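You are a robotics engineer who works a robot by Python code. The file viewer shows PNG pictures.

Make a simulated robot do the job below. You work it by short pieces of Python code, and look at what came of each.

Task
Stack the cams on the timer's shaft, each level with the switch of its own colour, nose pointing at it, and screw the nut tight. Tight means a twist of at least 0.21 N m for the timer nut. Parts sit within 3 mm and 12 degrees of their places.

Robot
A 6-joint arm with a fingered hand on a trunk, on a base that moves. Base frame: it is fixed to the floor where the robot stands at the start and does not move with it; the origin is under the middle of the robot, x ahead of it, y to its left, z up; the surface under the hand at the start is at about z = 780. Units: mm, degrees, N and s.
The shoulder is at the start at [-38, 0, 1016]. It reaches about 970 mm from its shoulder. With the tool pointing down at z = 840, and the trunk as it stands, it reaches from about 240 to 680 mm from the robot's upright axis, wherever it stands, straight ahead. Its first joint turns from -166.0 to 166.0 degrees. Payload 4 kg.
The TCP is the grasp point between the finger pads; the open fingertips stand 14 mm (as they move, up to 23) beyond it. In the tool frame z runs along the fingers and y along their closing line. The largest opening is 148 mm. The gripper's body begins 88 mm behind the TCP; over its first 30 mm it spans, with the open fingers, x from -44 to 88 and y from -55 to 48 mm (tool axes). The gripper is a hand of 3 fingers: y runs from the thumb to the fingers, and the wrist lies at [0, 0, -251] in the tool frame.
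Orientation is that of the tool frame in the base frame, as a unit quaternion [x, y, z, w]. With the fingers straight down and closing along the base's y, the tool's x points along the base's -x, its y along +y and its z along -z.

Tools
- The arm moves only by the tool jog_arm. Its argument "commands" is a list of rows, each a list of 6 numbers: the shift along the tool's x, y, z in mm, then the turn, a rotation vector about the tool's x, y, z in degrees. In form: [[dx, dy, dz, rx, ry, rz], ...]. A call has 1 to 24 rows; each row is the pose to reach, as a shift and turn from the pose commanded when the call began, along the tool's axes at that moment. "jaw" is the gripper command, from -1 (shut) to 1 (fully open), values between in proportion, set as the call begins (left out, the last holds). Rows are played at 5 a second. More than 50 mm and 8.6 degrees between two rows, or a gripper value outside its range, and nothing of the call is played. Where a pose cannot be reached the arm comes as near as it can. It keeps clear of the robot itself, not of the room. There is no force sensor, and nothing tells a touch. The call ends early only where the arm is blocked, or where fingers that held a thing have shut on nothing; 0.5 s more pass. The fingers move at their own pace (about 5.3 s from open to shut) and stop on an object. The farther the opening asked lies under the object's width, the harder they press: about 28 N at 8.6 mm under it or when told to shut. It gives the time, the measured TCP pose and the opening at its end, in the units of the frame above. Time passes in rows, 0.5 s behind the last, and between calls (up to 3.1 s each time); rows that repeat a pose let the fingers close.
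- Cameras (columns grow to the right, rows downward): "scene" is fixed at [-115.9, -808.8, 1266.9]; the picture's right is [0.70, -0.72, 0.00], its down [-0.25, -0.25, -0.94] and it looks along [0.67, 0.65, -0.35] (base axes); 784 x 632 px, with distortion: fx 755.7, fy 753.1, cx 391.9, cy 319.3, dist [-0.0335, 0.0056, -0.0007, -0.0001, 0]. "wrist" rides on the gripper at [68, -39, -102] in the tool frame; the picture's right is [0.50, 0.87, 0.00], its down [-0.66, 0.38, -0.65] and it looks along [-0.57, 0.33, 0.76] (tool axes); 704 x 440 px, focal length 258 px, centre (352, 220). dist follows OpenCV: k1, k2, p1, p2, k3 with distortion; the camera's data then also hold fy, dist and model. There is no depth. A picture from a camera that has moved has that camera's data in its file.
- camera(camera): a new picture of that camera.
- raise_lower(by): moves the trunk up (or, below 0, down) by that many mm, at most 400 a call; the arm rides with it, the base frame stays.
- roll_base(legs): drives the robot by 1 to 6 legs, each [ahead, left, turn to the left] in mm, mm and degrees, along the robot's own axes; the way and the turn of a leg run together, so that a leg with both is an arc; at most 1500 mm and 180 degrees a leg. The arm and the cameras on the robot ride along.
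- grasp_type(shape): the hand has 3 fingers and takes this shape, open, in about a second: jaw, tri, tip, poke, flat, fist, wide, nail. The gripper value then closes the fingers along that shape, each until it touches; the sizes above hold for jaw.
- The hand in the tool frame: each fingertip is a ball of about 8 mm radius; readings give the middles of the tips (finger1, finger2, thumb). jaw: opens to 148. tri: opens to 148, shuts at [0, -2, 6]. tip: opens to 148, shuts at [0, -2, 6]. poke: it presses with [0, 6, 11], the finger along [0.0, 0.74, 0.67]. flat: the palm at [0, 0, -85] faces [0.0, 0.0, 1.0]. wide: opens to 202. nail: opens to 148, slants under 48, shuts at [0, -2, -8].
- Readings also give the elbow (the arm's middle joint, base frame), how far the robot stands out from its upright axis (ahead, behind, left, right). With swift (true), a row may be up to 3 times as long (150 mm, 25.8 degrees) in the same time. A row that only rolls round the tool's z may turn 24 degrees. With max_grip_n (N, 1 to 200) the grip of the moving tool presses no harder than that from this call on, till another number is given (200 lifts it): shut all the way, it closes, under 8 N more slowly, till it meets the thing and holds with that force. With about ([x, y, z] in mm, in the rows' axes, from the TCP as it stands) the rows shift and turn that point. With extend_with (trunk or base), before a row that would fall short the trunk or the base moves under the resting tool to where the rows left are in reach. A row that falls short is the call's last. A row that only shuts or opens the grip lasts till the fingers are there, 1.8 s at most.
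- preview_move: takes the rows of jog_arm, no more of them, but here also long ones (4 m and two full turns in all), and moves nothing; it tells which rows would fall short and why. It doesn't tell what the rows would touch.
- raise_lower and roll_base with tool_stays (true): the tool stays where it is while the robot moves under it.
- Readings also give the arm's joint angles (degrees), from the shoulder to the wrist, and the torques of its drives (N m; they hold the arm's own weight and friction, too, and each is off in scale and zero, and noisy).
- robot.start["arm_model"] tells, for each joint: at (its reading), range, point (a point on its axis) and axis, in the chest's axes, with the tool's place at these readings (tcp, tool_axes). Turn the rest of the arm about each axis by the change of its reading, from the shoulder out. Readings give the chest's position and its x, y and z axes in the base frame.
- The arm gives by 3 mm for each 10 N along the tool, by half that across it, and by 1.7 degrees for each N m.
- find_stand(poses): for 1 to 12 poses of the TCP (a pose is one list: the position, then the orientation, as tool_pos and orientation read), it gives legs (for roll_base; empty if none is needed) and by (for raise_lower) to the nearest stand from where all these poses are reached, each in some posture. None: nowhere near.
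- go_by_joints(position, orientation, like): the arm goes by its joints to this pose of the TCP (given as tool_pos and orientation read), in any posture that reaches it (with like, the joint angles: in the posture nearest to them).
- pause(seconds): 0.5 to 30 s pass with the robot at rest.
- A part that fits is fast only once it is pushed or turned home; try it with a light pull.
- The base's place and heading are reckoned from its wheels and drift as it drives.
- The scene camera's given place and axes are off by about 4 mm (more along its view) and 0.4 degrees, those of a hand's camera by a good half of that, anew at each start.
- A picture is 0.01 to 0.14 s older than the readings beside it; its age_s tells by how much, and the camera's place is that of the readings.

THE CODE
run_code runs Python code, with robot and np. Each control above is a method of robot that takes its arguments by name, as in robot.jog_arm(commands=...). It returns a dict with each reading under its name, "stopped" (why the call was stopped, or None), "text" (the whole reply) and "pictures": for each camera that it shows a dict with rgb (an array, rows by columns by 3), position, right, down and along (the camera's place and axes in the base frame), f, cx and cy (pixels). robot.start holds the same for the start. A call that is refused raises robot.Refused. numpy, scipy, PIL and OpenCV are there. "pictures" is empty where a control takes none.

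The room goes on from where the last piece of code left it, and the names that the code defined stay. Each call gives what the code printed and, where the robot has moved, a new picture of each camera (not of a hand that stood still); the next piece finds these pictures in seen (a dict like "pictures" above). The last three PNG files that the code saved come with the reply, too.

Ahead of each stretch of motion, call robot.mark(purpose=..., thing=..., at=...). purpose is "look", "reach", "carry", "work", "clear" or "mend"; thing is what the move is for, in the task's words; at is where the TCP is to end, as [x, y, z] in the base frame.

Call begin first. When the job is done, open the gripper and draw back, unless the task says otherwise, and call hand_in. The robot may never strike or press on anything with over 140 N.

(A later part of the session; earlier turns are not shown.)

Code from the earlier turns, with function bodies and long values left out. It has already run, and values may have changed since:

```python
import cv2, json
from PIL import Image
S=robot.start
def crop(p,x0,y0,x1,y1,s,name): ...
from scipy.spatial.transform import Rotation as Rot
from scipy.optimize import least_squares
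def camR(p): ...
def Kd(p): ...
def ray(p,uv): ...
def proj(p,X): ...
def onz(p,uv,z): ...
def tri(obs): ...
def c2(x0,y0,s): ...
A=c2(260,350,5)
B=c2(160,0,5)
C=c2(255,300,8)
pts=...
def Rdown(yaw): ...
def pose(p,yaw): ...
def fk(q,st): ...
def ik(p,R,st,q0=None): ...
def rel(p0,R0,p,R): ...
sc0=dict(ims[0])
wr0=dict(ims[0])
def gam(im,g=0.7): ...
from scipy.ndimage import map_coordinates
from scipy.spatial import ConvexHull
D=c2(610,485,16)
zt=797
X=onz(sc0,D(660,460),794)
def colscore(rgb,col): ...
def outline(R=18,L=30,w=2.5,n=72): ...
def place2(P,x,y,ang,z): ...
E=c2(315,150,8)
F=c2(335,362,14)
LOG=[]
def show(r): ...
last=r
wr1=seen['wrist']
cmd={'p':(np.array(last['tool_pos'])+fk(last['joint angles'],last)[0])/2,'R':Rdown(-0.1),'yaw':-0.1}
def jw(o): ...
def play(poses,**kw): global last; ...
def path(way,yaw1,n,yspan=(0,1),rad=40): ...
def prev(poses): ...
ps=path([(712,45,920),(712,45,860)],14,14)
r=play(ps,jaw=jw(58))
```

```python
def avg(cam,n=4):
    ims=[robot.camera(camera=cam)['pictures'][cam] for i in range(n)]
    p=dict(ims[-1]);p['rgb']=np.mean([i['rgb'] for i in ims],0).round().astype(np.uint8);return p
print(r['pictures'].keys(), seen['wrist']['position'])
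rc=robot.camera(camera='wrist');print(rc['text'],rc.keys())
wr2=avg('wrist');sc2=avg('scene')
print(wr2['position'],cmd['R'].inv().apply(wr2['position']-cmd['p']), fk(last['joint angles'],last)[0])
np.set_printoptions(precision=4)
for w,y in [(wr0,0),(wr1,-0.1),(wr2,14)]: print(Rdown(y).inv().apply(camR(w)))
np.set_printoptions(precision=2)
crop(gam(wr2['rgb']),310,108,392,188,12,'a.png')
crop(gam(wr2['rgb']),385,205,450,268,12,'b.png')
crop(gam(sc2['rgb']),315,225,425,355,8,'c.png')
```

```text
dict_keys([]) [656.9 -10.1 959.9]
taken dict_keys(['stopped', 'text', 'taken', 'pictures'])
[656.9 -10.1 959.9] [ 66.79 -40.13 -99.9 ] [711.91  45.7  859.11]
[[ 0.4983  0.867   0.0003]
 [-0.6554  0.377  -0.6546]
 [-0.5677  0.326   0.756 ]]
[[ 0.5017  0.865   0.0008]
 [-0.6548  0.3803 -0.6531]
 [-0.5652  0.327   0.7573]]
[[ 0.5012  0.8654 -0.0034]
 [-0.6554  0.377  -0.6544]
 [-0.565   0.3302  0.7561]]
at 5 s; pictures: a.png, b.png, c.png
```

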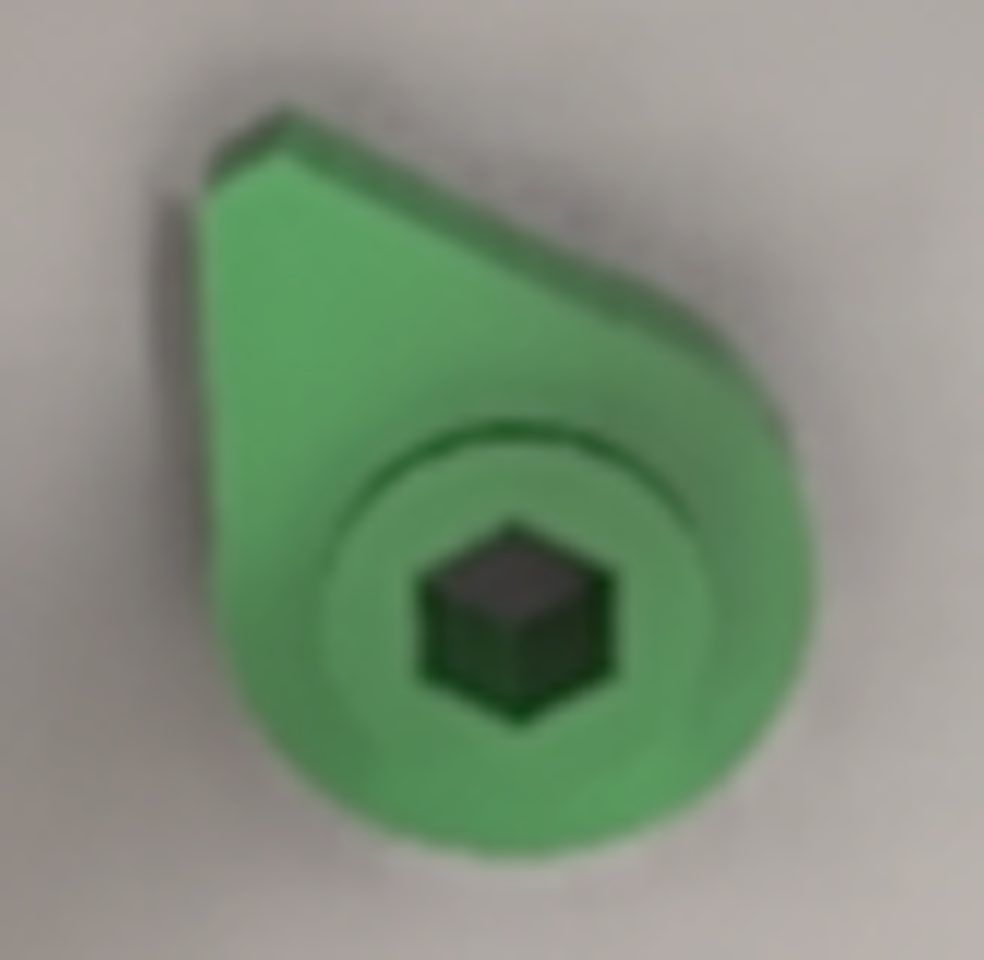

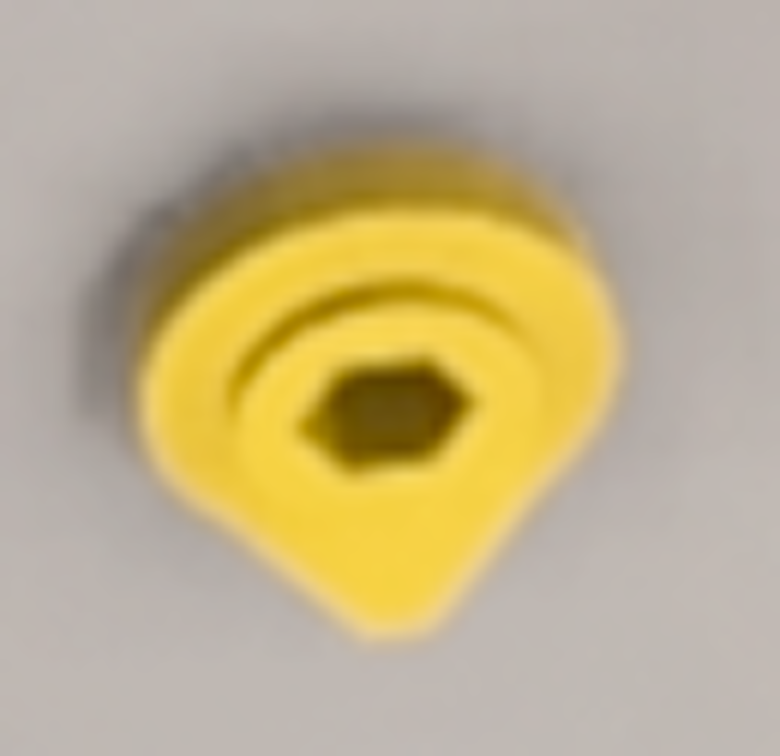

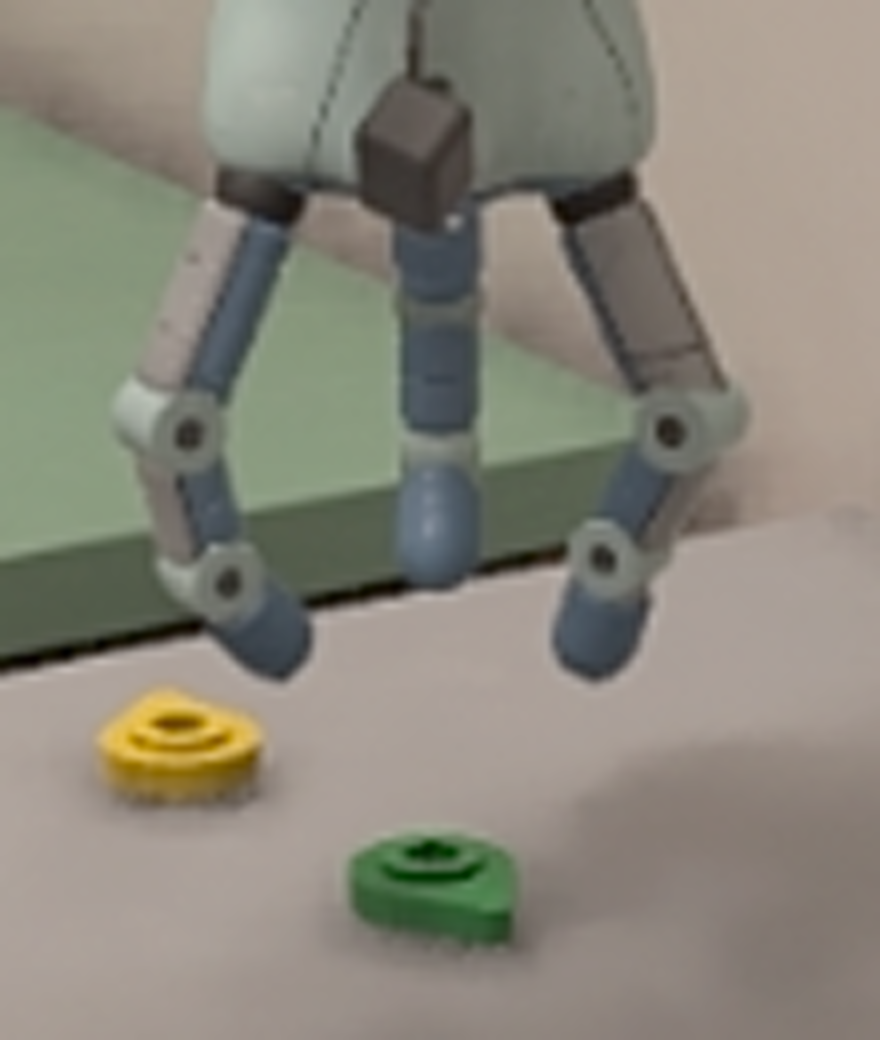

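```python
from scipy.ndimage import gaussian_filter1d
def edge_search(img,uv,nrm,k=2.5,sign=None):
    ts=np.arange(-k-1,k+1.001,0.1)
    xs=uv[:,0,None]+nrm[:,0,None]*ts;ys=uv[:,1,None]+nrm[:,1,None]*ts
    img=img if img.ndim==3 else img[...,None]
    pr=np.stack([map_coordinates(img[...,c].astype(float),[ys,xs],order=3,mode='nearest') for c in range(img.shape[2])],-1)
    g=gaussian_filter1d(pr,5,axis=1,order=1)*10
    m=np.linalg.norm(g,axis=-1) if sign is None else g.sum(-1)*np.reshape(sign,(-1,1))
    m[:,np.abs(ts)>k]=-1e9
    j=m.argmax(1);t=ts[j]
    return uv+nrm*t[:,None],m[np.arange(len(j)),j],np.abs(t)<k-0.15
def cam_curves(sh):
    """sample points, tangents (cam frame: origin hub top centre, x to the nose, z up), and labels"""
    R,L,w,hr,hh,af=sh['R'],sh['L'],sh['w'],sh['hr'],sh['hh'],sh['af']
    P=[];T=[];lab=[]
    a0=np.arctan2(w,L)+np.arccos(R/np.hypot(L,w))
    for a in np.linspace(a0,2*np.pi-a0,44): P.append([R*np.cos(a),R*np.sin(a),-hh]);T.append([-np.sin(a),np.cos(a),0]);lab.append('o')
    for s in (1,-1):
        a=np.array([L,s*w,-hh]);b=np.array([R*np.cos(a0),s*R*np.sin(a0),-hh]);t=s*(b-a)/np.linalg.norm(b-a)
        for f in np.linspace(.08,.92,12): P.append(a+(b-a)*f);T.append(t);lab.append('o')
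    for f in (-.5,0,.5): P.append([L,f*w,-hh]);T.append([0,1,0]);lab.append('o')
    n=len(P)
    for i in range(n): P.append(np.array(P[i])-[0,0,sh['t']]);T.append(T[i]);lab.append('b')
    for k in range(6):
        a=np.radians(60*k);nn=np.array([np.cos(a),np.sin(a),0]);t=np.array([-np.sin(a),np.cos(a),0])
        for f in (-2,-1,0,1,2): P.append(nn*af/2+t*f);T.append(t);lab.append('h')
    for a in np.linspace(0,2*np.pi,30,endpoint=False): P.append([hr*np.cos(a),hr*np.sin(a),0]);T.append([-np.sin(a),np.cos(a),0]);lab.append('u')
    return np.array(P,float),np.array(T,float),np.array(lab)
SH=dict(R=18,L=29,w=3,hr=11.5,hh=3,af=12,t=8)
def xf(x): return Rot.from_rotvec([x[4],x[5],0],degrees=True)*Rot.from_euler('z',x[3],degrees=True)
def overlay(p,box,s,name,sets,g=0.7):
    x0,y0,x1,y1=[int(v) for v in box];x0=max(x0,0);y0=max(y0,0)
    c=cv2.resize(np.ascontiguousarray(gam(p['rgb'],g)[y0:y1,x0:x1]),None,fx=s,fy=s,interpolation=cv2.INTER_CUBIC)
    for uv,col in sets:
        for u,v in np.atleast_2d(uv): cv2.circle(c,(int(round((u-x0+.5)*s-.5)),int(round((v-y0+.5)*s-.5))),2,col,-1)
    Image.fromarray(c).save(name)
def fit_cam(p,col,x0,free=(0,1,3),fsh=(),sh=None,name=None,ks=(4,2,1.5),mask=None,s=10):
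    sh=dict(sh or SH);x=np.array(list(x0)+[0,0],float)[:6];free=list(free)
    img=p['rgb'].astype(float)
    for k in ks:
        P,T,lab=cam_curves(sh);Rm=xf(x);X=Rm.apply(P)+x[:3];Tw=Rm.apply(T);N=Rm.apply(np.cross(T,[0,0,1]))
        facing=((p['position']-X)*N).sum(1)>0
        uv=proj(p,X);t=proj(p,X+.1*Tw)-uv;t/=np.linalg.norm(t,axis=1)[:,None];n=np.c_[t[:,1],-t[:,0]]
        n*=np.sign(((proj(p,X+.1*N)-uv)*n).sum(1))[:,None]
        wdt=np.abs(((proj(p,X+Rm.apply([0,0,sh['t']]))-uv)*n).sum(1))
        use=(lab=='h')|((lab=='o')&(~facing|((wdt>2.6)&(k<3))))|((lab=='b')&facing&(wdt>2.6)&(k<3))
        if mask is not None: use&=mask(X,uv,lab)
        e,m,ok=edge_search(img,uv,n,k);use&=ok&(m>5)
        def res(z):
            xx=x.copy();xx[free]=z[:len(free)];s2=dict(sh);s2.update(zip(fsh,z[len(free):]))
            return ((proj(p,xf(xx).apply(cam_curves(s2)[0])+xx[:3])-e)*n).sum(1)[use]
        o=least_squares(res,np.r_[x[free],[sh[f] for f in fsh]],loss='soft_l1',f_scale=.25)
        x[free]=o.x[:len(free)];sh.update(zip(fsh,o.x[len(free):]))
    print(col,'pose',x,{f:round(float(sh[f]),2) for f in fsh},'n',use.sum(),'med res',np.median(np.abs(o.fun)).round(2))
    if name:
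        uv=proj(p,xf(x).apply(cam_curves(sh)[0])+x[:3]);lo=uv.min(0)-12;hi=uv.max(0)+12
        overlay(p,[*lo,*hi],s,name,[(uv[~use&(lab!='b')],(255,255,255)),(e[use],(0,255,255)),(uv[use],(255,0,255))])
    return x,sh
xg,sh=fit_cam(wr2,'green',[*onz(wr2,(352.6,159.5),797),-106],fsh=('R','L','w','af','hh','t'),name='a.png')
xy,sh=fit_cam(wr2,'yellow',[*onz(wr2,(416.8,239.2),797),58],fsh=('R','L','w','af','hh','t'),name='b.png')
for w in (wr0,wr1):
    for col,x in (('green',xg),('yellow',xy)):
        x2,_=fit_cam(w,col,x,ks=(2,1.2))
        print('  ',tri([(w,proj(w,x2[:3])[0]),(wr2,proj(wr2,x[:3])[0])]))
```

```text
code10:17: RuntimeWarning: invalid value encountered in arccos
  a0=np.arctan2(w,L)+np.arccos(R/np.hypot(L,w))
green pose [ 717.72   50.11  797.   -104.58    0.      0.  ] {'R': 17.59, 'L': 69.17, 'w': -24.95, 'af': 11.58, 'hh': 3.19, 't': 7.48} n 93 med res 0.06
yellow pose [733.98 145.79 797.    56.8    0.     0.  ] {'R': 17.72, 'L': 28.9, 'w': 2.35, 'af': 11.19, 'hh': 3.13, 't': 6.97} n 115 med res 0.1
green pose [ 714.     45.31  797.   -107.91    0.      0.  ] {} n 68 med res 0.16
   (array([720.22,  50.42, 790.14]), [2.1, 2.1])
yellow pose [730.95 141.75 797.    56.39   0.     0.  ] {} n 70 med res 0.15
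   (array([732.46, 143.25, 797.44]), [1.71, 1.71])
green pose [ 714.36   46.24  797.   -152.99    0.      0.  ] {} n 60 med res 0.09
   (array([724.11,  56.51, 779.78]), [0.05, 0.05])
yellow pose [729.62 141.97 797.    56.16   0.     0.  ] {} n 73 med res 0.15
   (array([735.29, 149.44, 790.64]), [2.05, 2.05])
at 5 s; pictures: a.png, b.png
```

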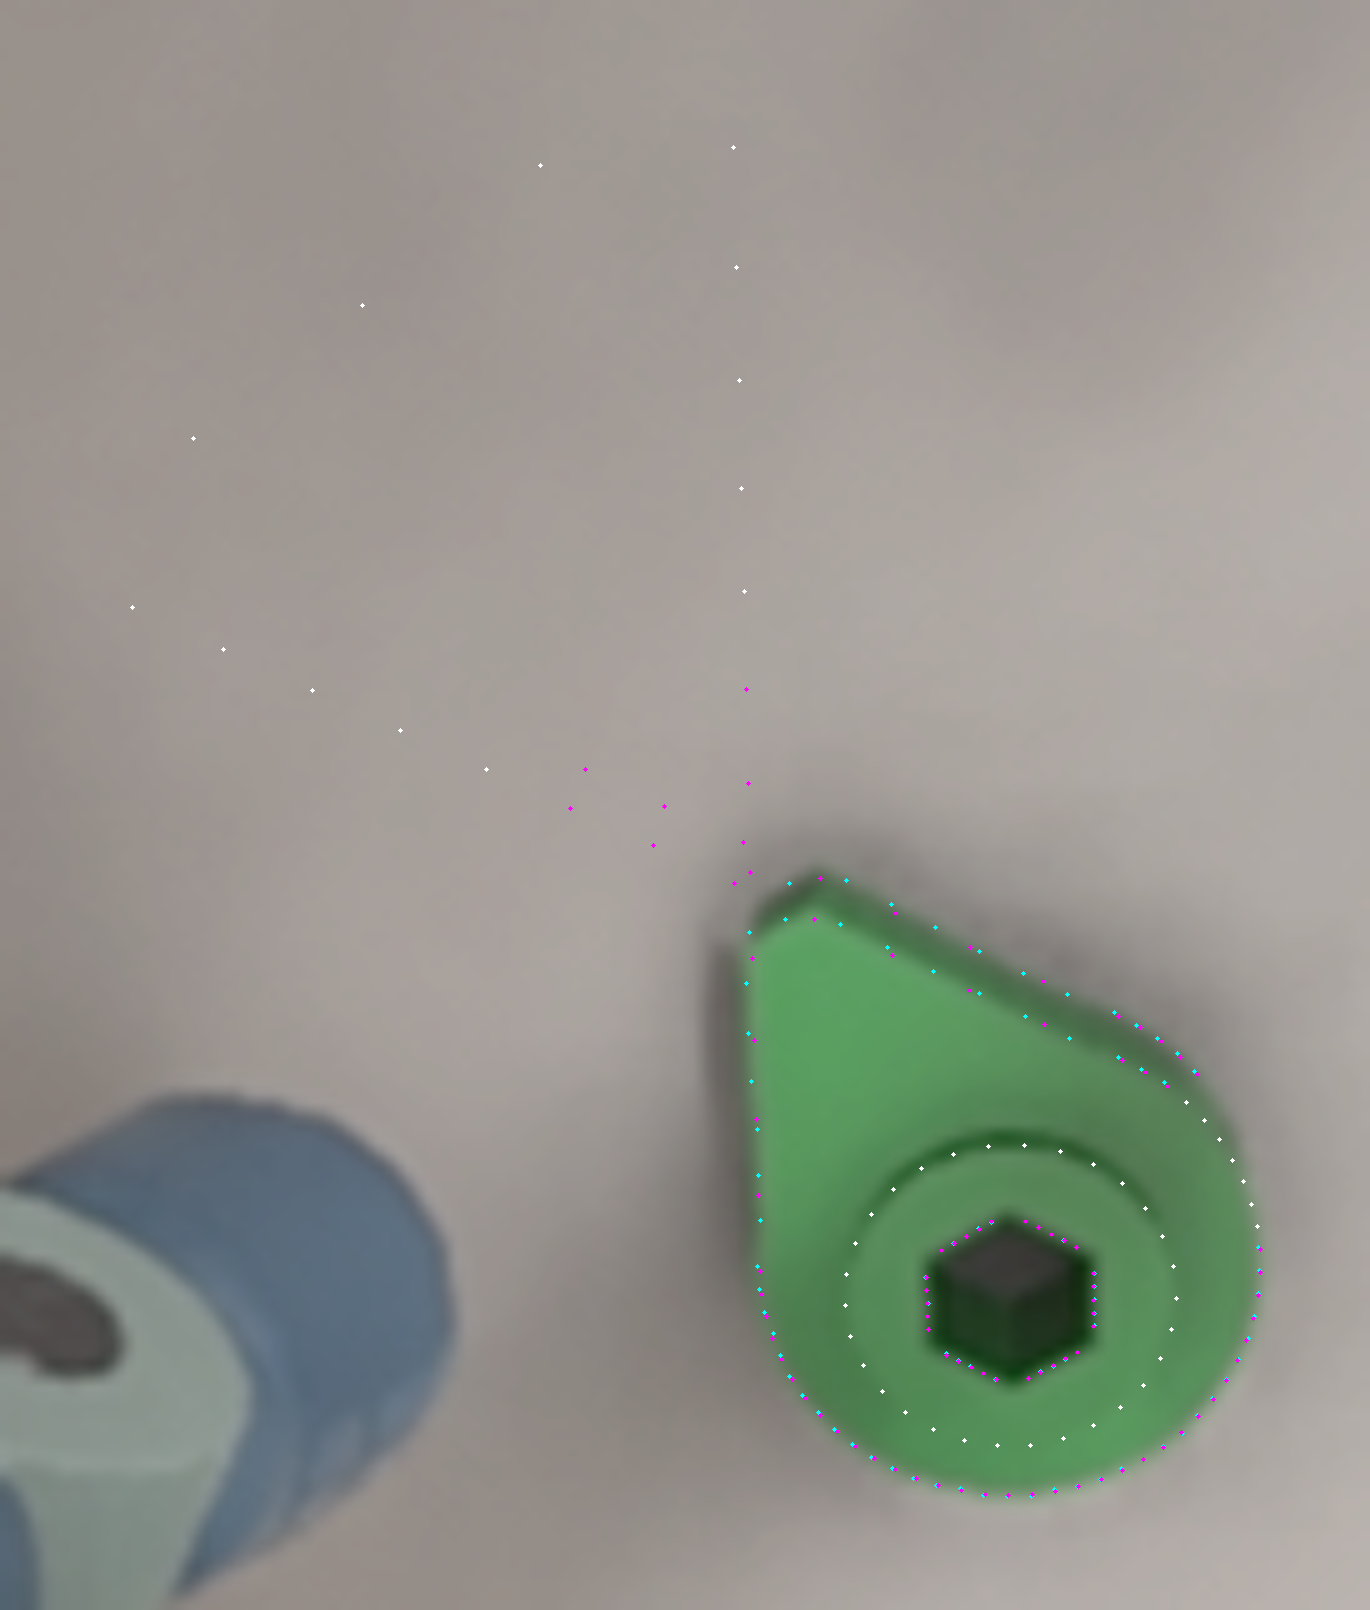

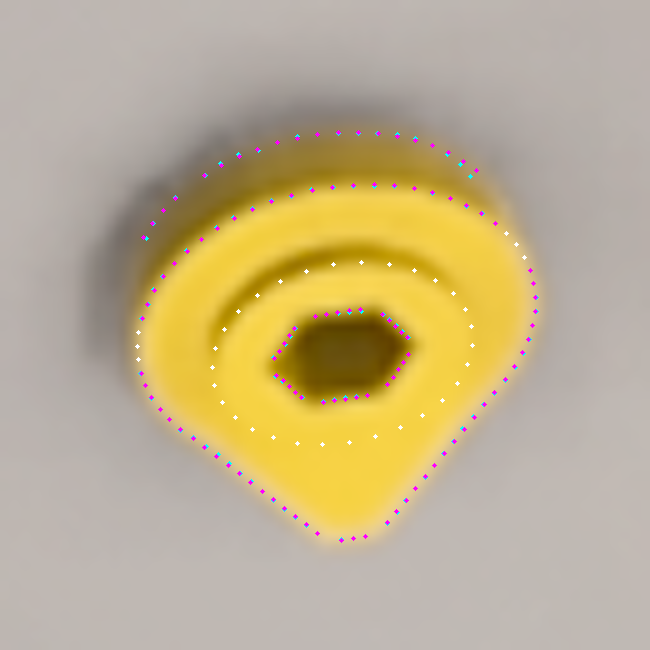

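```python
Rc0=Rot.from_matrix(np.mean([Rdown(y).inv().apply(camR(w)) for w,y in [(wr0,-0.1),(wr1,-0.1),(wr2,14.05)]],0).T) # cam->tool
print(Rc0.as_matrix().T.round(4).tolist())
a=np.radians(40.85);rr=np.array([np.cos(np.radians(-30)),np.sin(np.radians(-30)),0]);zz=np.array([0,0,1.])
al=-rr*np.sin(a)+zz*np.cos(a);dn=-rr*np.cos(a)-zz*np.sin(a)
Rc0=Rot.from_matrix(np.array([np.cross(dn,al),dn,al]).T);tc0=np.array([67.3,-39.2,-100.8])
print(Rc0.as_matrix().T.round(4).tolist())
def mkcam(rgb,pos,Rcw,base=None):
    M=Rcw.as_matrix();d=dict(base) if base else dict(f=257.9,cx=351.5,cy=219.5)
    d.update(rgb=rgb,position=np.array(pos,float),right=M[:,0],down=M[:,1],along=M[:,2]);return d
def sphere_sil(p,c,rad,n=40):
    d=np.array(c,float)-p['position'];L=np.linalg.norm(d);d/=L;a=np.cross(d,p['right']);a/=np.linalg.norm(a);b=np.cross(d,a)
    s=rad/L;t=np.linspace(0,2*np.pi,n,endpoint=False)
    return proj(p,p['position']+100*(d*np.sqrt(1-s*s)+s*(np.outer(np.cos(t),a)+np.outer(np.sin(t),b))))
def tips_nom(rad,z=6.1): return [[rad*np.cos(np.radians(t)),rad*np.sin(np.radians(t)),z] for t in (30,150,270)]
t2=mkcam(wr2['rgb'],tc0,Rc0);t0=mkcam(wr1['rgb'],tc0,Rc0)
overlay(t2,[230,120,480,290],6,'a.png',[(sphere_sil(t2,c,8),(255,0,0)) for c in tips_nom(36.8,6.3)])
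overlay(t0,[100,70,600,330],3,'b.png',[(sphere_sil(t0,c,8,20),(255,0,0)) for c in tips_nom(82,6)])
overlay(sc2,[325,270,415,350],12,'c.png',[(sphere_sil(sc2,cmd['R'].apply(c)+cmd['p'],8,20),(255,0,0)) for c in tips_nom(36.8,6.3)]+[(proj(sc2,[xg[:3],xy[:3]]),(255,0,255))])
```

```text
[[0.5007, 0.8656, -0.0007], [-0.6551, 0.3783, -0.654], [-0.5659, 0.3279, 0.7565]]
[[0.5, 0.866, -0.0], [-0.6551, 0.3782, -0.6541], [-0.5665, 0.327, 0.7564]]
at 5 s; pictures: a.png, b.png, c.png
```

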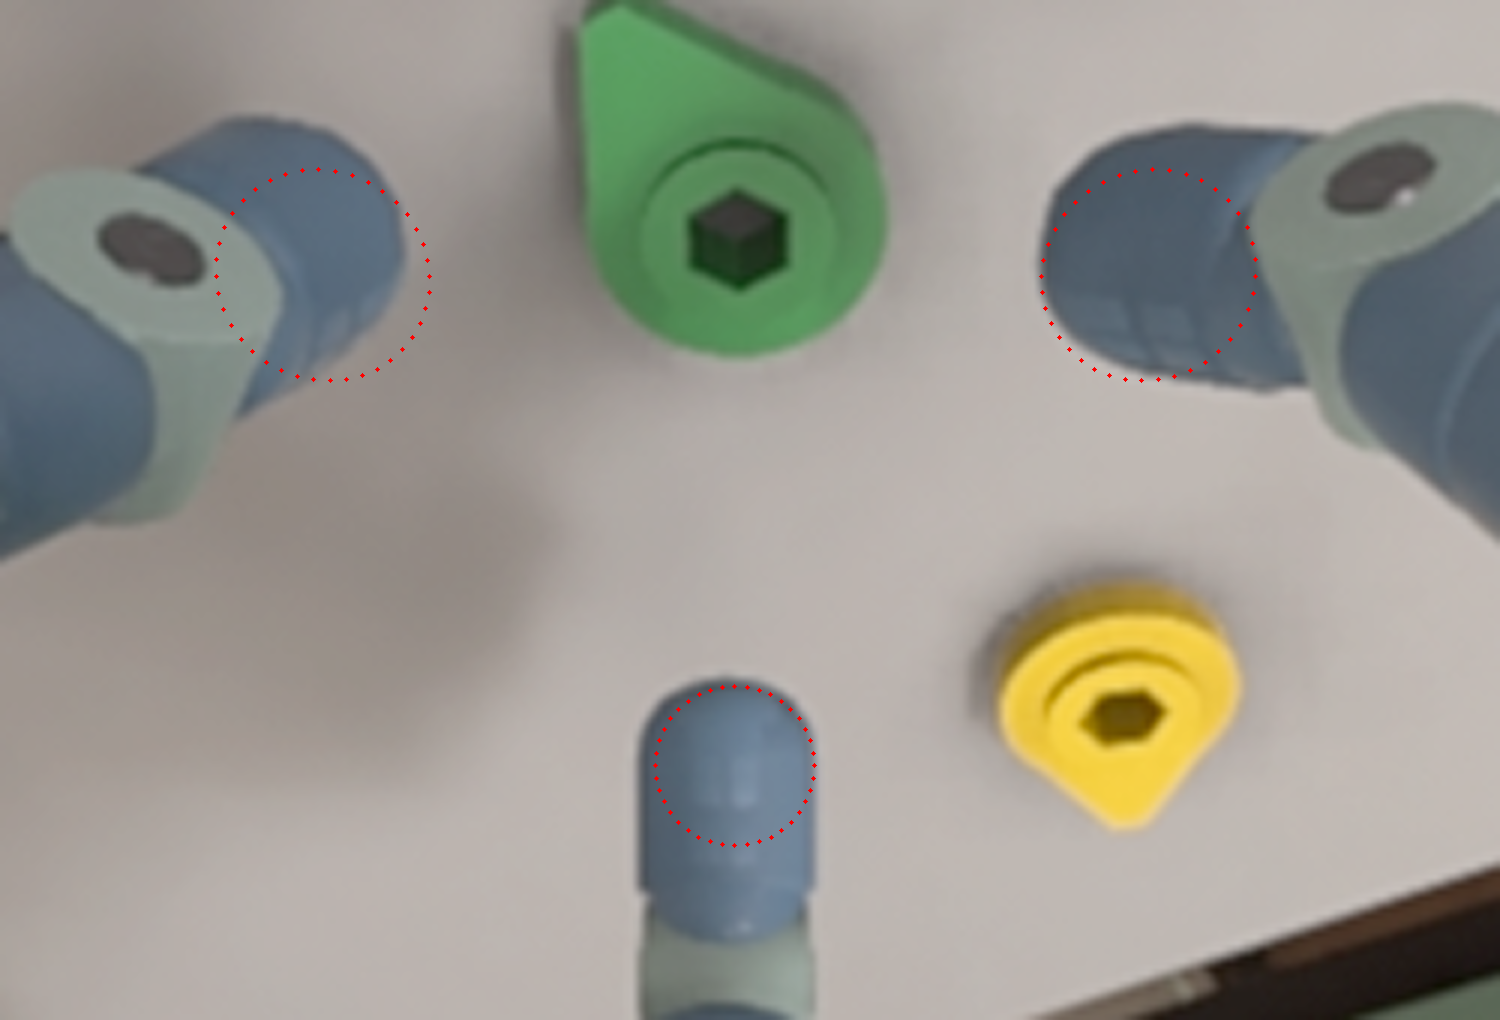

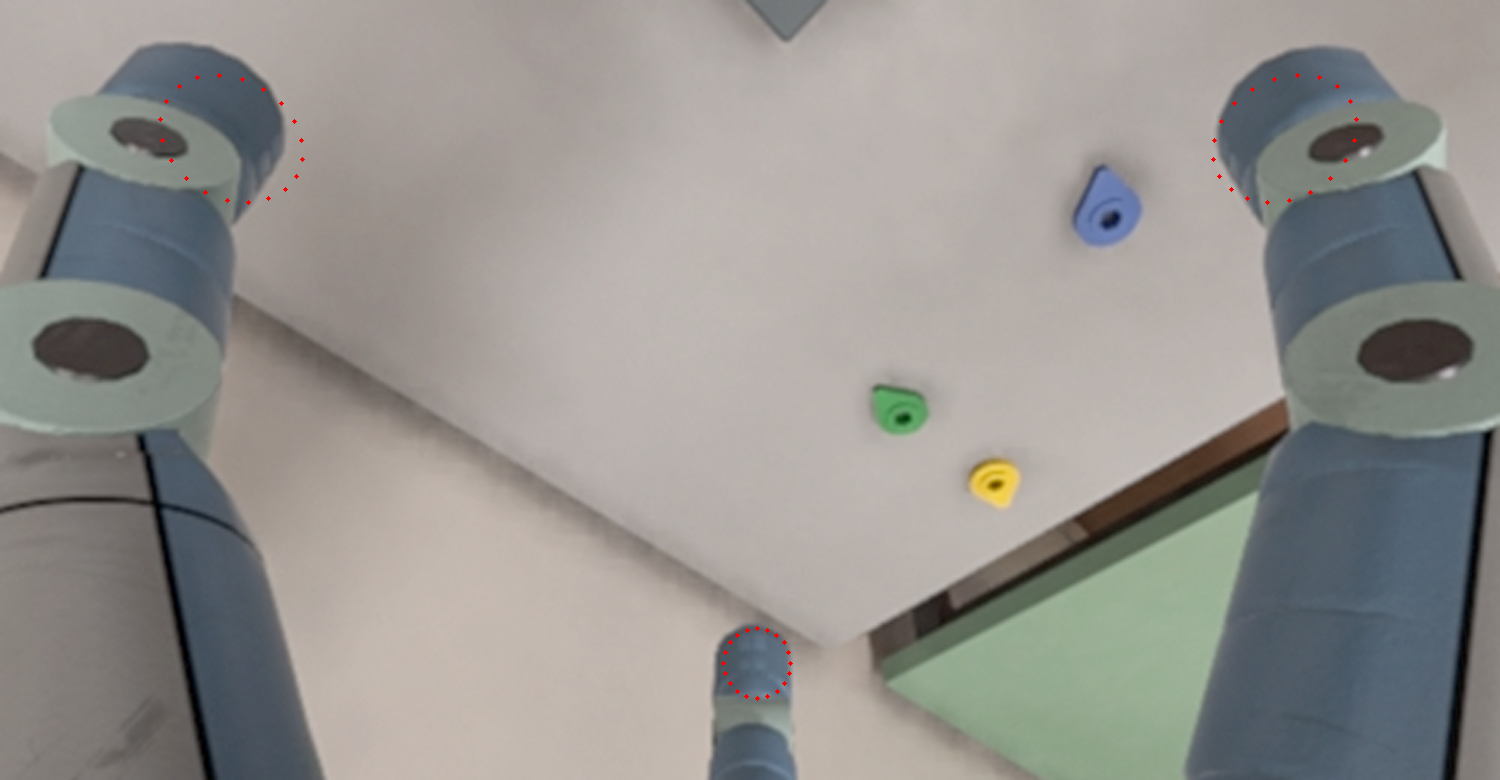

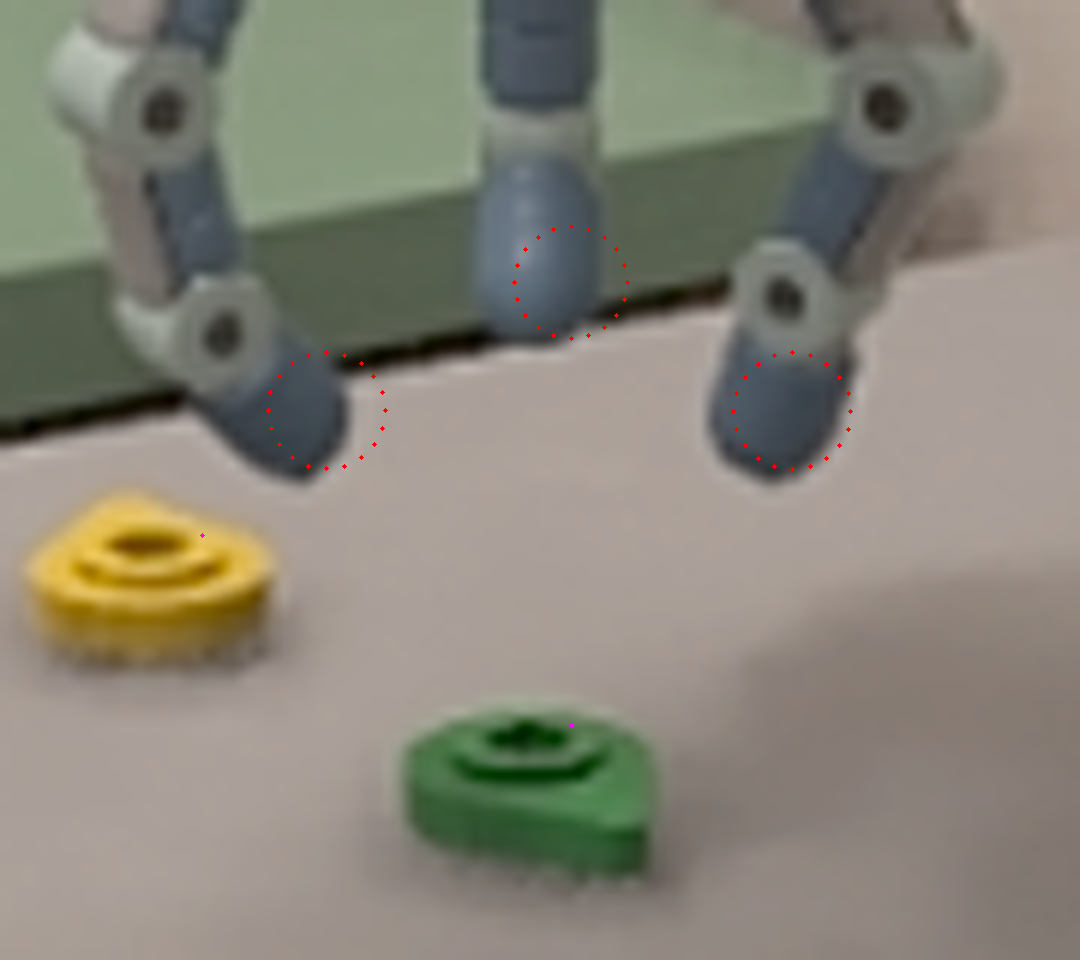

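```python
SH.update(R=17.6,L=28.6,w=2.6,af=11.6,t=7.6,hh=3.1)
xg,sh=fit_cam(wr2,'green',xg,fsh=('R','w','af'))
xy,sh=fit_cam(wr2,'yellow',xy)
OBS=[] # (view, point, uv, sigma)
def add(v,n,uv,s): OBS.append((v,n,np.array(uv,float),s))
add('w2','green',proj(wr2,xg[:3])[0],.15);add('w2','yellow',proj(wr2,xy[:3])[0],.15)
ang=dict(green=-104.6,yellow=57,blue=-130,red=118)
for v,w,L in [('w0',wr0,dict(blue=(391.7,173.4),green=(340.4,230.3),yellow=(373,249.4))),('w1',wr1,dict(blue=(469.5,142.5),green=(401,208.5),yellow=(431.5,230.5))),('s',sc0,dict(blue=C(224,470),green=C(911,250),yellow=C(659,123),red=D(607,255)))]:
    for col,uv in L.items():
        x,_=fit_cam(w,col,[*onz(w,uv,797),ang[col]],ks=(1.5,1.2),fsh=('R',) if col=='red' else ());add(v,col,proj(w,x[:3])[0],.25)
for k,(a,b) in pts.items():
    if k in ang: continue
    add('s',k,a,.5);add('w0',k,b,.4)
add('w1','cornerF',(362,83),.5)
G=c2(230,120,6);H=c2(325,270,12);I=c2(180,20,5)
TIPW=[(c,G(*uv),1.2) for c,uv in zip(tips_nom(36.8,6.3),[(1160,247),(728,765),(288,240)])]
TIPS=[('w2',c,H(*uv),.5) for c,uv in zip(tips_nom(36.8,6.3),[(285,415),(538,281),(773,415)])]+[('w0',c,I(*uv),.6) for c,uv in zip(tips_nom(82,6),[(115,828),(592,752),(699,852)])]
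VIEWS={'w0':((np.array(S['tool_pos'])+fk(S['joint angles'],S)[0])/2,Rdown(-.1),True),'w1':(np.array([547.6,-164.3,1111.0]),Rdown(-.1),False),'w2':(np.array([711.8,45.8,859.4]),Rdown(14.05),False)}
Rs0=Rot.from_matrix(camR(sc0).T)
def BA(extra=None,verbose=True):
    names=sorted({o[1] for o in OBS});vs=list(VIEWS)
    def cams(z):
        tc=tc0+z[0:3];Rc=Rot.from_rotvec(z[3:6],degrees=True)*Rc0
        cs={'s':mkcam(None,sc0['position']+z[6:9],Rot.from_rotvec(z[9:12],degrees=True)*Rs0,sc0)};tl={}
        for i,v in enumerate(vs):
            p,R,pre=VIEWS[v];e=z[15+6*i:21+6*i];p=p+e[:3];R=Rot.from_rotvec(e[3:],degrees=True)*R
            if pre: Rd=Rot.from_euler('z',z[14],degrees=True);p=Rd.apply(p)+[z[12],z[13],0];R=Rd*R
            tl[v]=(p,R);cs[v]=mkcam(None,p+R.apply(tc),R*Rc)
        return cs,tl,tc,Rc
    n0=15+6*len(vs);cs=cams(np.zeros(n0))[0]
    X0=[]
    for n in names:
        o=[(cs[v],uv) for v,m,uv,s in OBS if m==n]
        X0.append(tri(o)[0] if len(o)>1 else onz(*o[0],797))
    sig=np.r_[[2]*3,[.25]*3,[4]*3,[.4]*3,1.5,1.5,.15,([.5]*3+[.1]*3)*len(vs)]
    def res(z):
        cs,tl,tc,Rc=cams(z);X=dict(zip(names,z[n0:].reshape(-1,3)));r=[z[:n0]/sig]
        for v in cs:
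            o=[q for q in OBS if q[0]==v]
            if o: r.append(((proj(cs[v],[X[q[1]] for q in o])-[q[2] for q in o])/np.array([q[3] for q in o])[:,None]).ravel())
        ct=mkcam(None,tc,Rc)
        r+=[(proj(ct,c)[0]-uv)/s for c,uv,s in TIPW]
        r+=[(proj(cs['s'],tl[v][0]+tl[v][1].apply(c))[0]-uv)/s for v,c,uv,s in TIPS]
        r.append([(X[c][2]-X['green'][2])/.1 for c in ('yellow','blue','red')])
        r.append([(X[c][2]-X['cornerF'][2])/.3 for c in ('cornerL','cornerR')]);r.append((X['tip']-X['collar'])[:2]/.1)
        if extra: r.append(extra(X))
        return np.concatenate(r)
    o=least_squares(res,np.r_[np.zeros(n0),np.ravel(X0)],loss='soft_l1',f_scale=2)
    sd=np.sqrt(np.diag(np.linalg.inv(o.jac.T@o.jac)));z=o.x
    cs,tl,tc,Rc=cams(z);X=dict(zip(names,z[n0:].reshape(-1,3)))
    if verbose:
        print('cost',o.cost,len(o.fun)-len(z),'wrist',z[:6],sd[:6],'\nscene',z[6:12],'drift',z[12:15])
        for i,v in enumerate(vs): print(v,z[15+6*i:21+6*i])
        for i,n in enumerate(names): print(n,X[n],sd[n0+3*i:n0+3*i+3])
    return cs,tl,tc,Rc,X
cs,tl,tc,Rc,X=BA()
w=dict(cs['w2']);w['rgb']=wr2['rgb']
xg,sh=fit_cam(w,'green',[*X['green'],-104.6],fsh=('R','w','af','t','hh'))
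```

```text
green pose [ 717.72   50.08  797.   -104.63    0.      0.  ] {'R': 17.54, 'w': 2.58, 'af': 11.56} n 113 med res 0.09
yellow pose [734.   145.83 797.    56.8    0.     0.  ] {} n 114 med res 0.2
blue pose [ 542.4    60.27  797.   -130.67    0.      0.  ] {} n 58 med res 0.09
green pose [ 714.46   45.44  797.   -105.98    0.      0.  ] {} n 72 med res 0.16
yellow pose [731.41 142.13 797.    57.1    0.     0.  ] {} n 70 med res 0.12
blue pose [ 541.22   60.96  797.   -130.88    0.      0.  ] {} n 62 med res 0.18
green pose [713.87  45.7  797.   -89.66   0.     0.  ] {} n 73 med res 0.16
yellow pose [729.97 142.52 797.    56.11   0.     0.  ] {} n 70 med res 0.12
blue pose [ 535.67   63.17  797.   -128.58    0.      0.  ] {} n 119 med res 0.12
green pose [ 709.7    50.69  797.   -102.94    0.      0.  ] {} n 97 med res 0.13
yellow pose [725.76 148.26 797.    57.61   0.     0.  ] {} n 99 med res 0.09
red pose [ 571.06 -525.2   797.    114.95    0.      0.  ] {'R': 17.95} n 113 med res 0.14
cost 15.33032976930677 51 wrist [-2.63  1.94  2.34 -0.24 -0.14 -0.24] [0.6  0.52 0.86 0.13 0.13 0.15] 
scene [ 1.59  2.97 -1.08  0.11  0.14 -0.3 ] drift [-0.09 -0.37 -0.  ]
w0 [-0.01 -0.04  0.15  0.   -0.03  0.01]
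w1 [-0.04  0.2  -0.07  0.01  0.02  0.05]
w2 [ 0.02 -0.2  -0.06  0.02 -0.01 -0.01]
b4 [ 495.84 -241.9   874.04] [1.09 0.97 1.13]
bball [ 479.31 -225.44  868.85] [1.05 0.97 1.12]
blue [545.51  69.93 792.45] [0.75 0.98 0.91]
collar [ 454.28 -201.46  817.62] [0.98 0.95 1.2 ]
cornerF [ 556.   -140.34  811.36] [0.93 0.87 1.08]
cornerL [ 393.49 -100.28  811.31] [0.95 1.11 1.09]
cornerR [ 514.92 -303.    811.38] [1.22 1.07 1.1 ]
g1 [ 412.64 -160.95  832.4 ] [0.99 1.03 1.18]
gball [ 429.8  -177.27  826.57] [1.01 1.02 1.19]
green [720.36  56.02 792.45] [0.77 0.76 0.91]
rball [ 446.25 -234.5   841.29] [1.07 1.02 1.17]
red [ 576.36 -523.54  792.45] [2.9  1.62 0.91]
tip [ 454.29 -201.46  887.17] [0.98 0.95 1.05]
y3 [ 468.57 -144.95  860.24] [0.97 0.96 1.13]
yball [ 463.07 -168.06  855.07] [1.   0.97 1.15]
yellow [736.78 154.1  792.45] [0.92 1.12 0.91]
green pose [ 720.37   56.05  792.45 -104.42    0.      0.  ] {'R': 17.87, 'w': 3.02, 'af': 11.79, 't': 7.72, 'hh': 3.08} n 111 med res 0.07
at 5 s; pictures: none, as the robot has not moved
```

```python
SH.update(R=18,L=29,w=3,af=11.9,t=7.8,hh=3)
scC=dict(cs['s']);scC['rgb']=sc0['rgb']
cn=onz(scC,A(367,637),811.3);print(cn,[(dz,(proj(scC,cn-[0,0,dz])[0]-[260,350]+.5)*5) for dz in (30,32,34)])
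OUT=outline(18,29,3,360)
def dist_out(q):
    a=OUT;b=np.roll(OUT,-1,0);t=np.clip(((q-a)*(b-a)).sum(1)/((b-a)**2).sum(1),0,1)
    return np.linalg.norm(a+(b-a)*t[:,None]-q,axis=1).min()
def grasp_centre(x,phi):
    U=[np.array([np.cos(np.radians(phi+k)),np.sin(np.radians(phi+k))]) for k in (0,120,240)]
    o=least_squares(lambda z:[dist_out(z[:2]+z[2]*u)-8 for u in U],[0,0,27.]).x
    print('offset, radius',o)
    return place2(o[None,:2],x[0],x[1],x[3],0)[0,:2]
gc=grasp_centre(xg,30);yaw=xg[3]+30-270+360;print(gc,yaw)
bias=tl['w2'][0]-cmd['p'];print(bias)
g=gc-bias[:2]*.7
ps=path([(*g,830),(*g,793.3)],yaw-.1,6,yspan=(0,.5),rad=20)
robot.mark(purpose='reach',thing='green cam',at=[*map(float,g),793.3])
r=play(ps,jaw=jw(52))
```

```text
[ 353.71 -263.    811.3 ] [(30, array([371.77, 752.85])), (32, array([372.05, 760.43])), (34, array([372.33, 767.99]))]
offset, radius [ 2.    1.15 27.08]
[720.99  53.83] 15.582213504098036
[-0.18  0.6  -0.66]
max step 16.3 0.6
# 1 t 6.2 stopped None pos [719.4, 54.4, 794.8] err [-1.71  0.99  1.5 ] rot err [-0.2  -0.26 -0.08] open 50.7 
  tips [[29.0, 16.8, 6.4], [-30.1, 15.4, 6.2], [0.2, -33.6, 5.3]] 
  q [-12.1, 47.1, 0.0, 61.6, -2.8, 60.4, -92.2] tau [-0.4, -20.47, 0.53, -7.13, 0.18, 0.15, 0.0]
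at 6 s; pictures: scene, wrist
```

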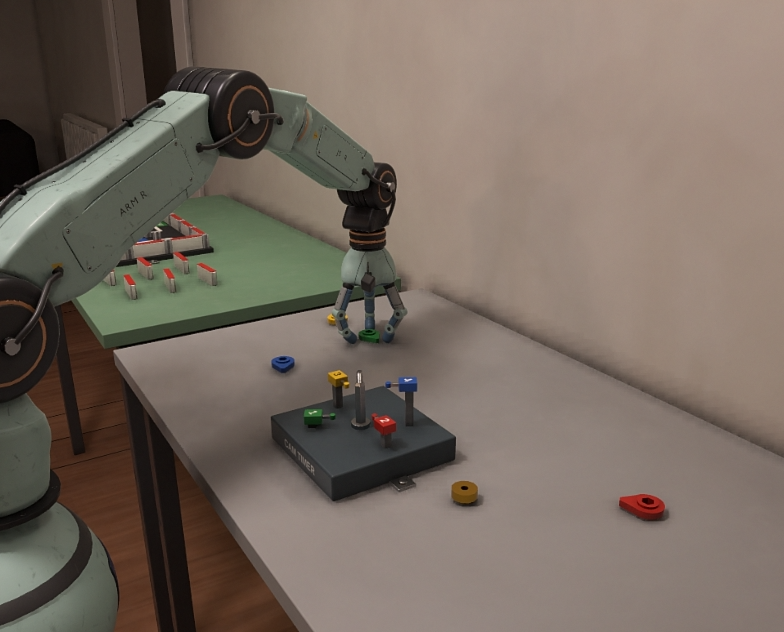

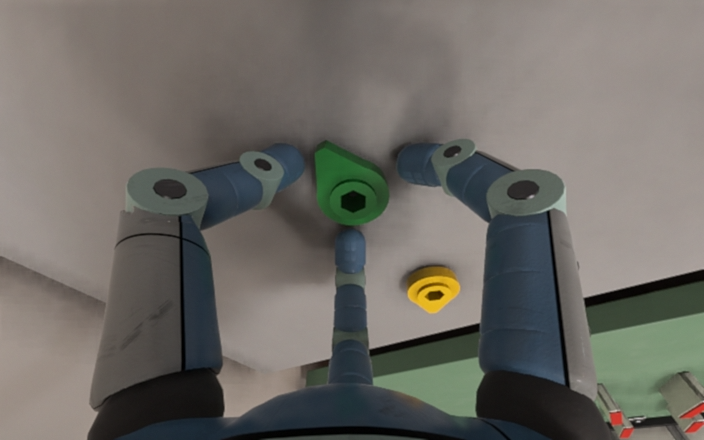

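```python
wr3=avg('wrist');sc3=avg('scene')
def est(r,w,c=None):
    """tool pose from the three independent readings"""
    pf,Rf=fk(r['joint angles'],r);Rm=Rot.from_quat(r['orientation']);Rw=Rot.from_matrix(camR(w).T)*Rc0.inv()
    R=Rot.concatenate([Rf,Rm,Rw]).mean();pw=w['position']-R.apply(tc0);P=np.array([r['tool_pos'],pf,pw])
    c=c or cmd
    print('est-cmd',(P-c['p']).round(1).tolist(),'mean',P.mean(0)-c['p'],'rot',(R*c['R'].inv()).as_rotvec(degrees=True))
    return P.mean(0),R
def wcam(w,pr): return mkcam(w['rgb'],pr[0]+pr[1].apply(tc),pr[1]*Rc)
e3=est(last,wr3);w=wcam(wr3,e3)
x3,_=fit_cam(w,'green',[*onz(w,(353,202),792.4),-104.4],free=(0,1,2,3),fsh=('w','af','t','hh'),name='a.png')
y3,_=fit_cam(w,'yellow',[*onz(w,(434.5,295),792.4),57],free=(0,1,2,3),fsh=('af','t','hh'),name='b.png')
crop(gam(sc3['rgb']),325,295,415,355,12,'c.png')
print(e3[0])
```

```text
est-cmd [[-1.7, 1.0, 1.5], [-0.8, 1.8, 2.1], [-1.4, 1.0, 1.5]] mean [-1.29  1.26  1.7 ] rot [-0.15 -0.23 -0.04]
green pose [ 720.43   57.04  792.   -104.45    0.      0.  ] {'w': 2.89, 'af': 11.99, 't': 7.94, 'hh': 3.03} n 116 med res 0.1
yellow pose [736.15 154.33 792.96  57.08   0.     0.  ] {'af': 11.59, 't': 7.77, 'hh': 3.23} n 125 med res 0.1
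[719.82  54.67 795.  ]
at 6 s; pictures: a.png, b.png, c.png
```

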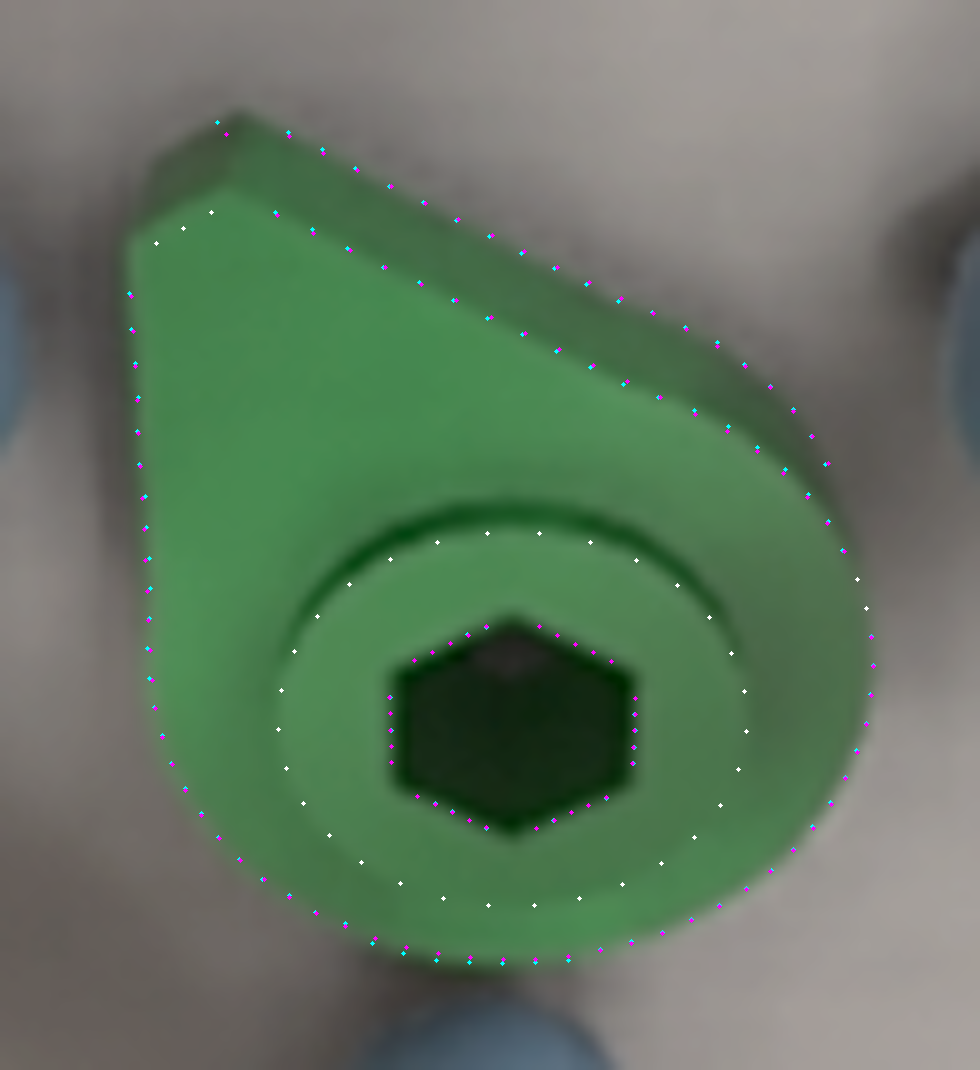

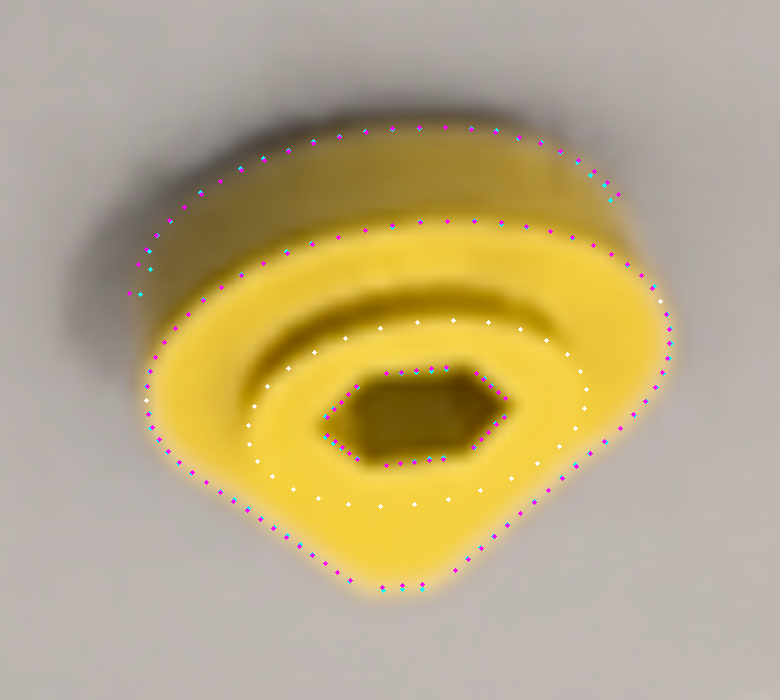

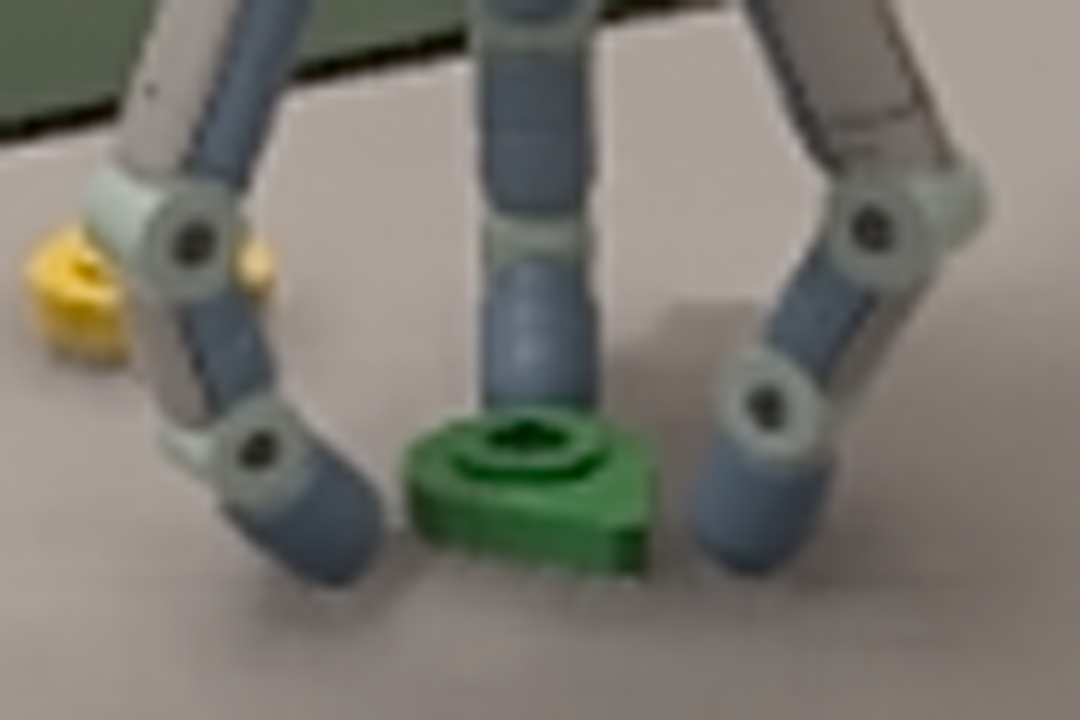

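```python
SH.update(L=30,w=2.3,af=12,t=8)
robot.mark(purpose='reach',thing='green cam',at=[721.1,53.9,794.8])
p=np.array([721.1,53.9,794.8])
r=play([(p,cmd['yaw'])]*2,jaw=-1,max_grip_n=14)
```

```text
# 2 t 7.1 stopped None pos [718.9, 54.7, 794.9] err [-2.2  0.8  0.1] rot err [-0.31 -0.27 -0.08] open 33.7 
  tips [[23.4, 13.9, 5.7], [-23.6, 13.0, 5.8], [-0.5, -23.2, 5.4]] 
  q [-12.1, 47.0, 0.0, 61.9, -2.9, 60.3, -92.0] tau [-2.27, -23.61, 0.4, -7.04, 0.37, 0.42, 0.15]
at 7 s; pictures: scene, wrist
```

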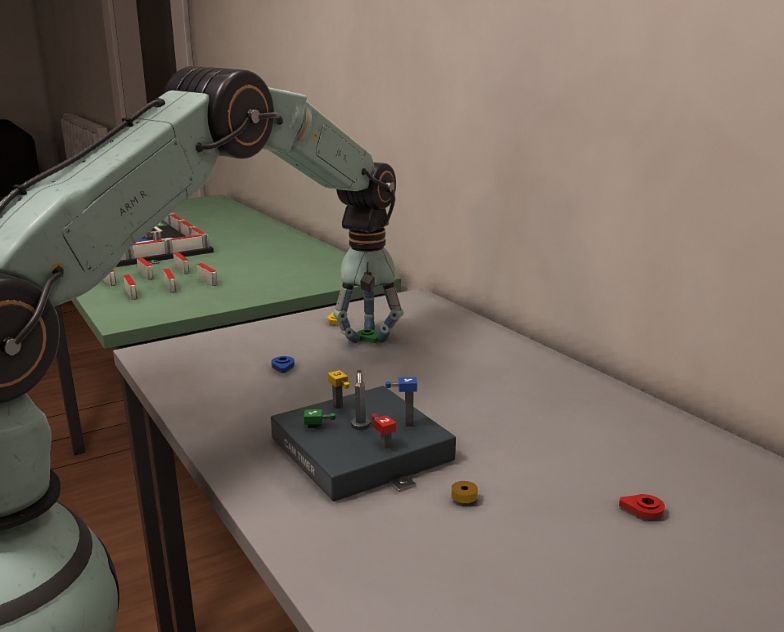

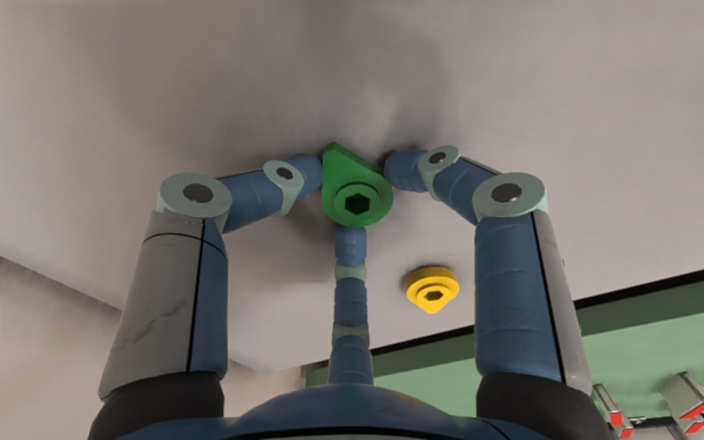

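```python
wr4=avg('wrist')
def hcam(w): return mkcam(w['rgb'],Rdown(0).apply(tc),Rdown(0)*Rc)   # hand frame: TCP origin, base axes at yaw 0
def inhand(w,r,col,x0,name='a.png',free=(0,1,2,3,4,5),ks=(4,2,1.5)):
    h=hcam(w);tp=Rdown(0).apply(np.array(r['fingertips']))
    def mask(X,uv,lab): return (lab=='h')|(np.min([np.linalg.norm(X[:,:2]-t[:2],axis=1) for t in tp[[0,2]]],0)>np.where(lab=='b',12,9.5))
    return fit_cam(h,col,x0,free=free,name=name,mask=mask,ks=ks)[0]
h=hcam(wr4)
hg=inhand(wr4,last,'green',[*onz(h,(357,205),-3),-119])
hg=inhand(wr4,last,'green',[*hg[:4]],free=(0,1,2,3),name=None)
print('before');_=fit_cam(hcam(wr3),'green',[*onz(h,(353,202),-3),-120],free=range(6))
crop(gam(avg('scene')['rgb']),325,295,415,355,12,'c.png')
crop(gam(wr4['rgb']),250,125,470,290,6,'b.png')
```

```text
green pose [   1.53    4.74   -3.15 -123.75   -0.25   -0.43] {} n 103 med res 0.11
green pose [   1.49    4.68   -3.03 -123.73    0.      0.  ] {} n 103 med res 0.11
before
green pose [   1.34    2.27   -3.23 -119.9    -0.07   -0.23] {} n 120 med res 0.11
at 7 s; pictures: a.png, c.png, b.png
```

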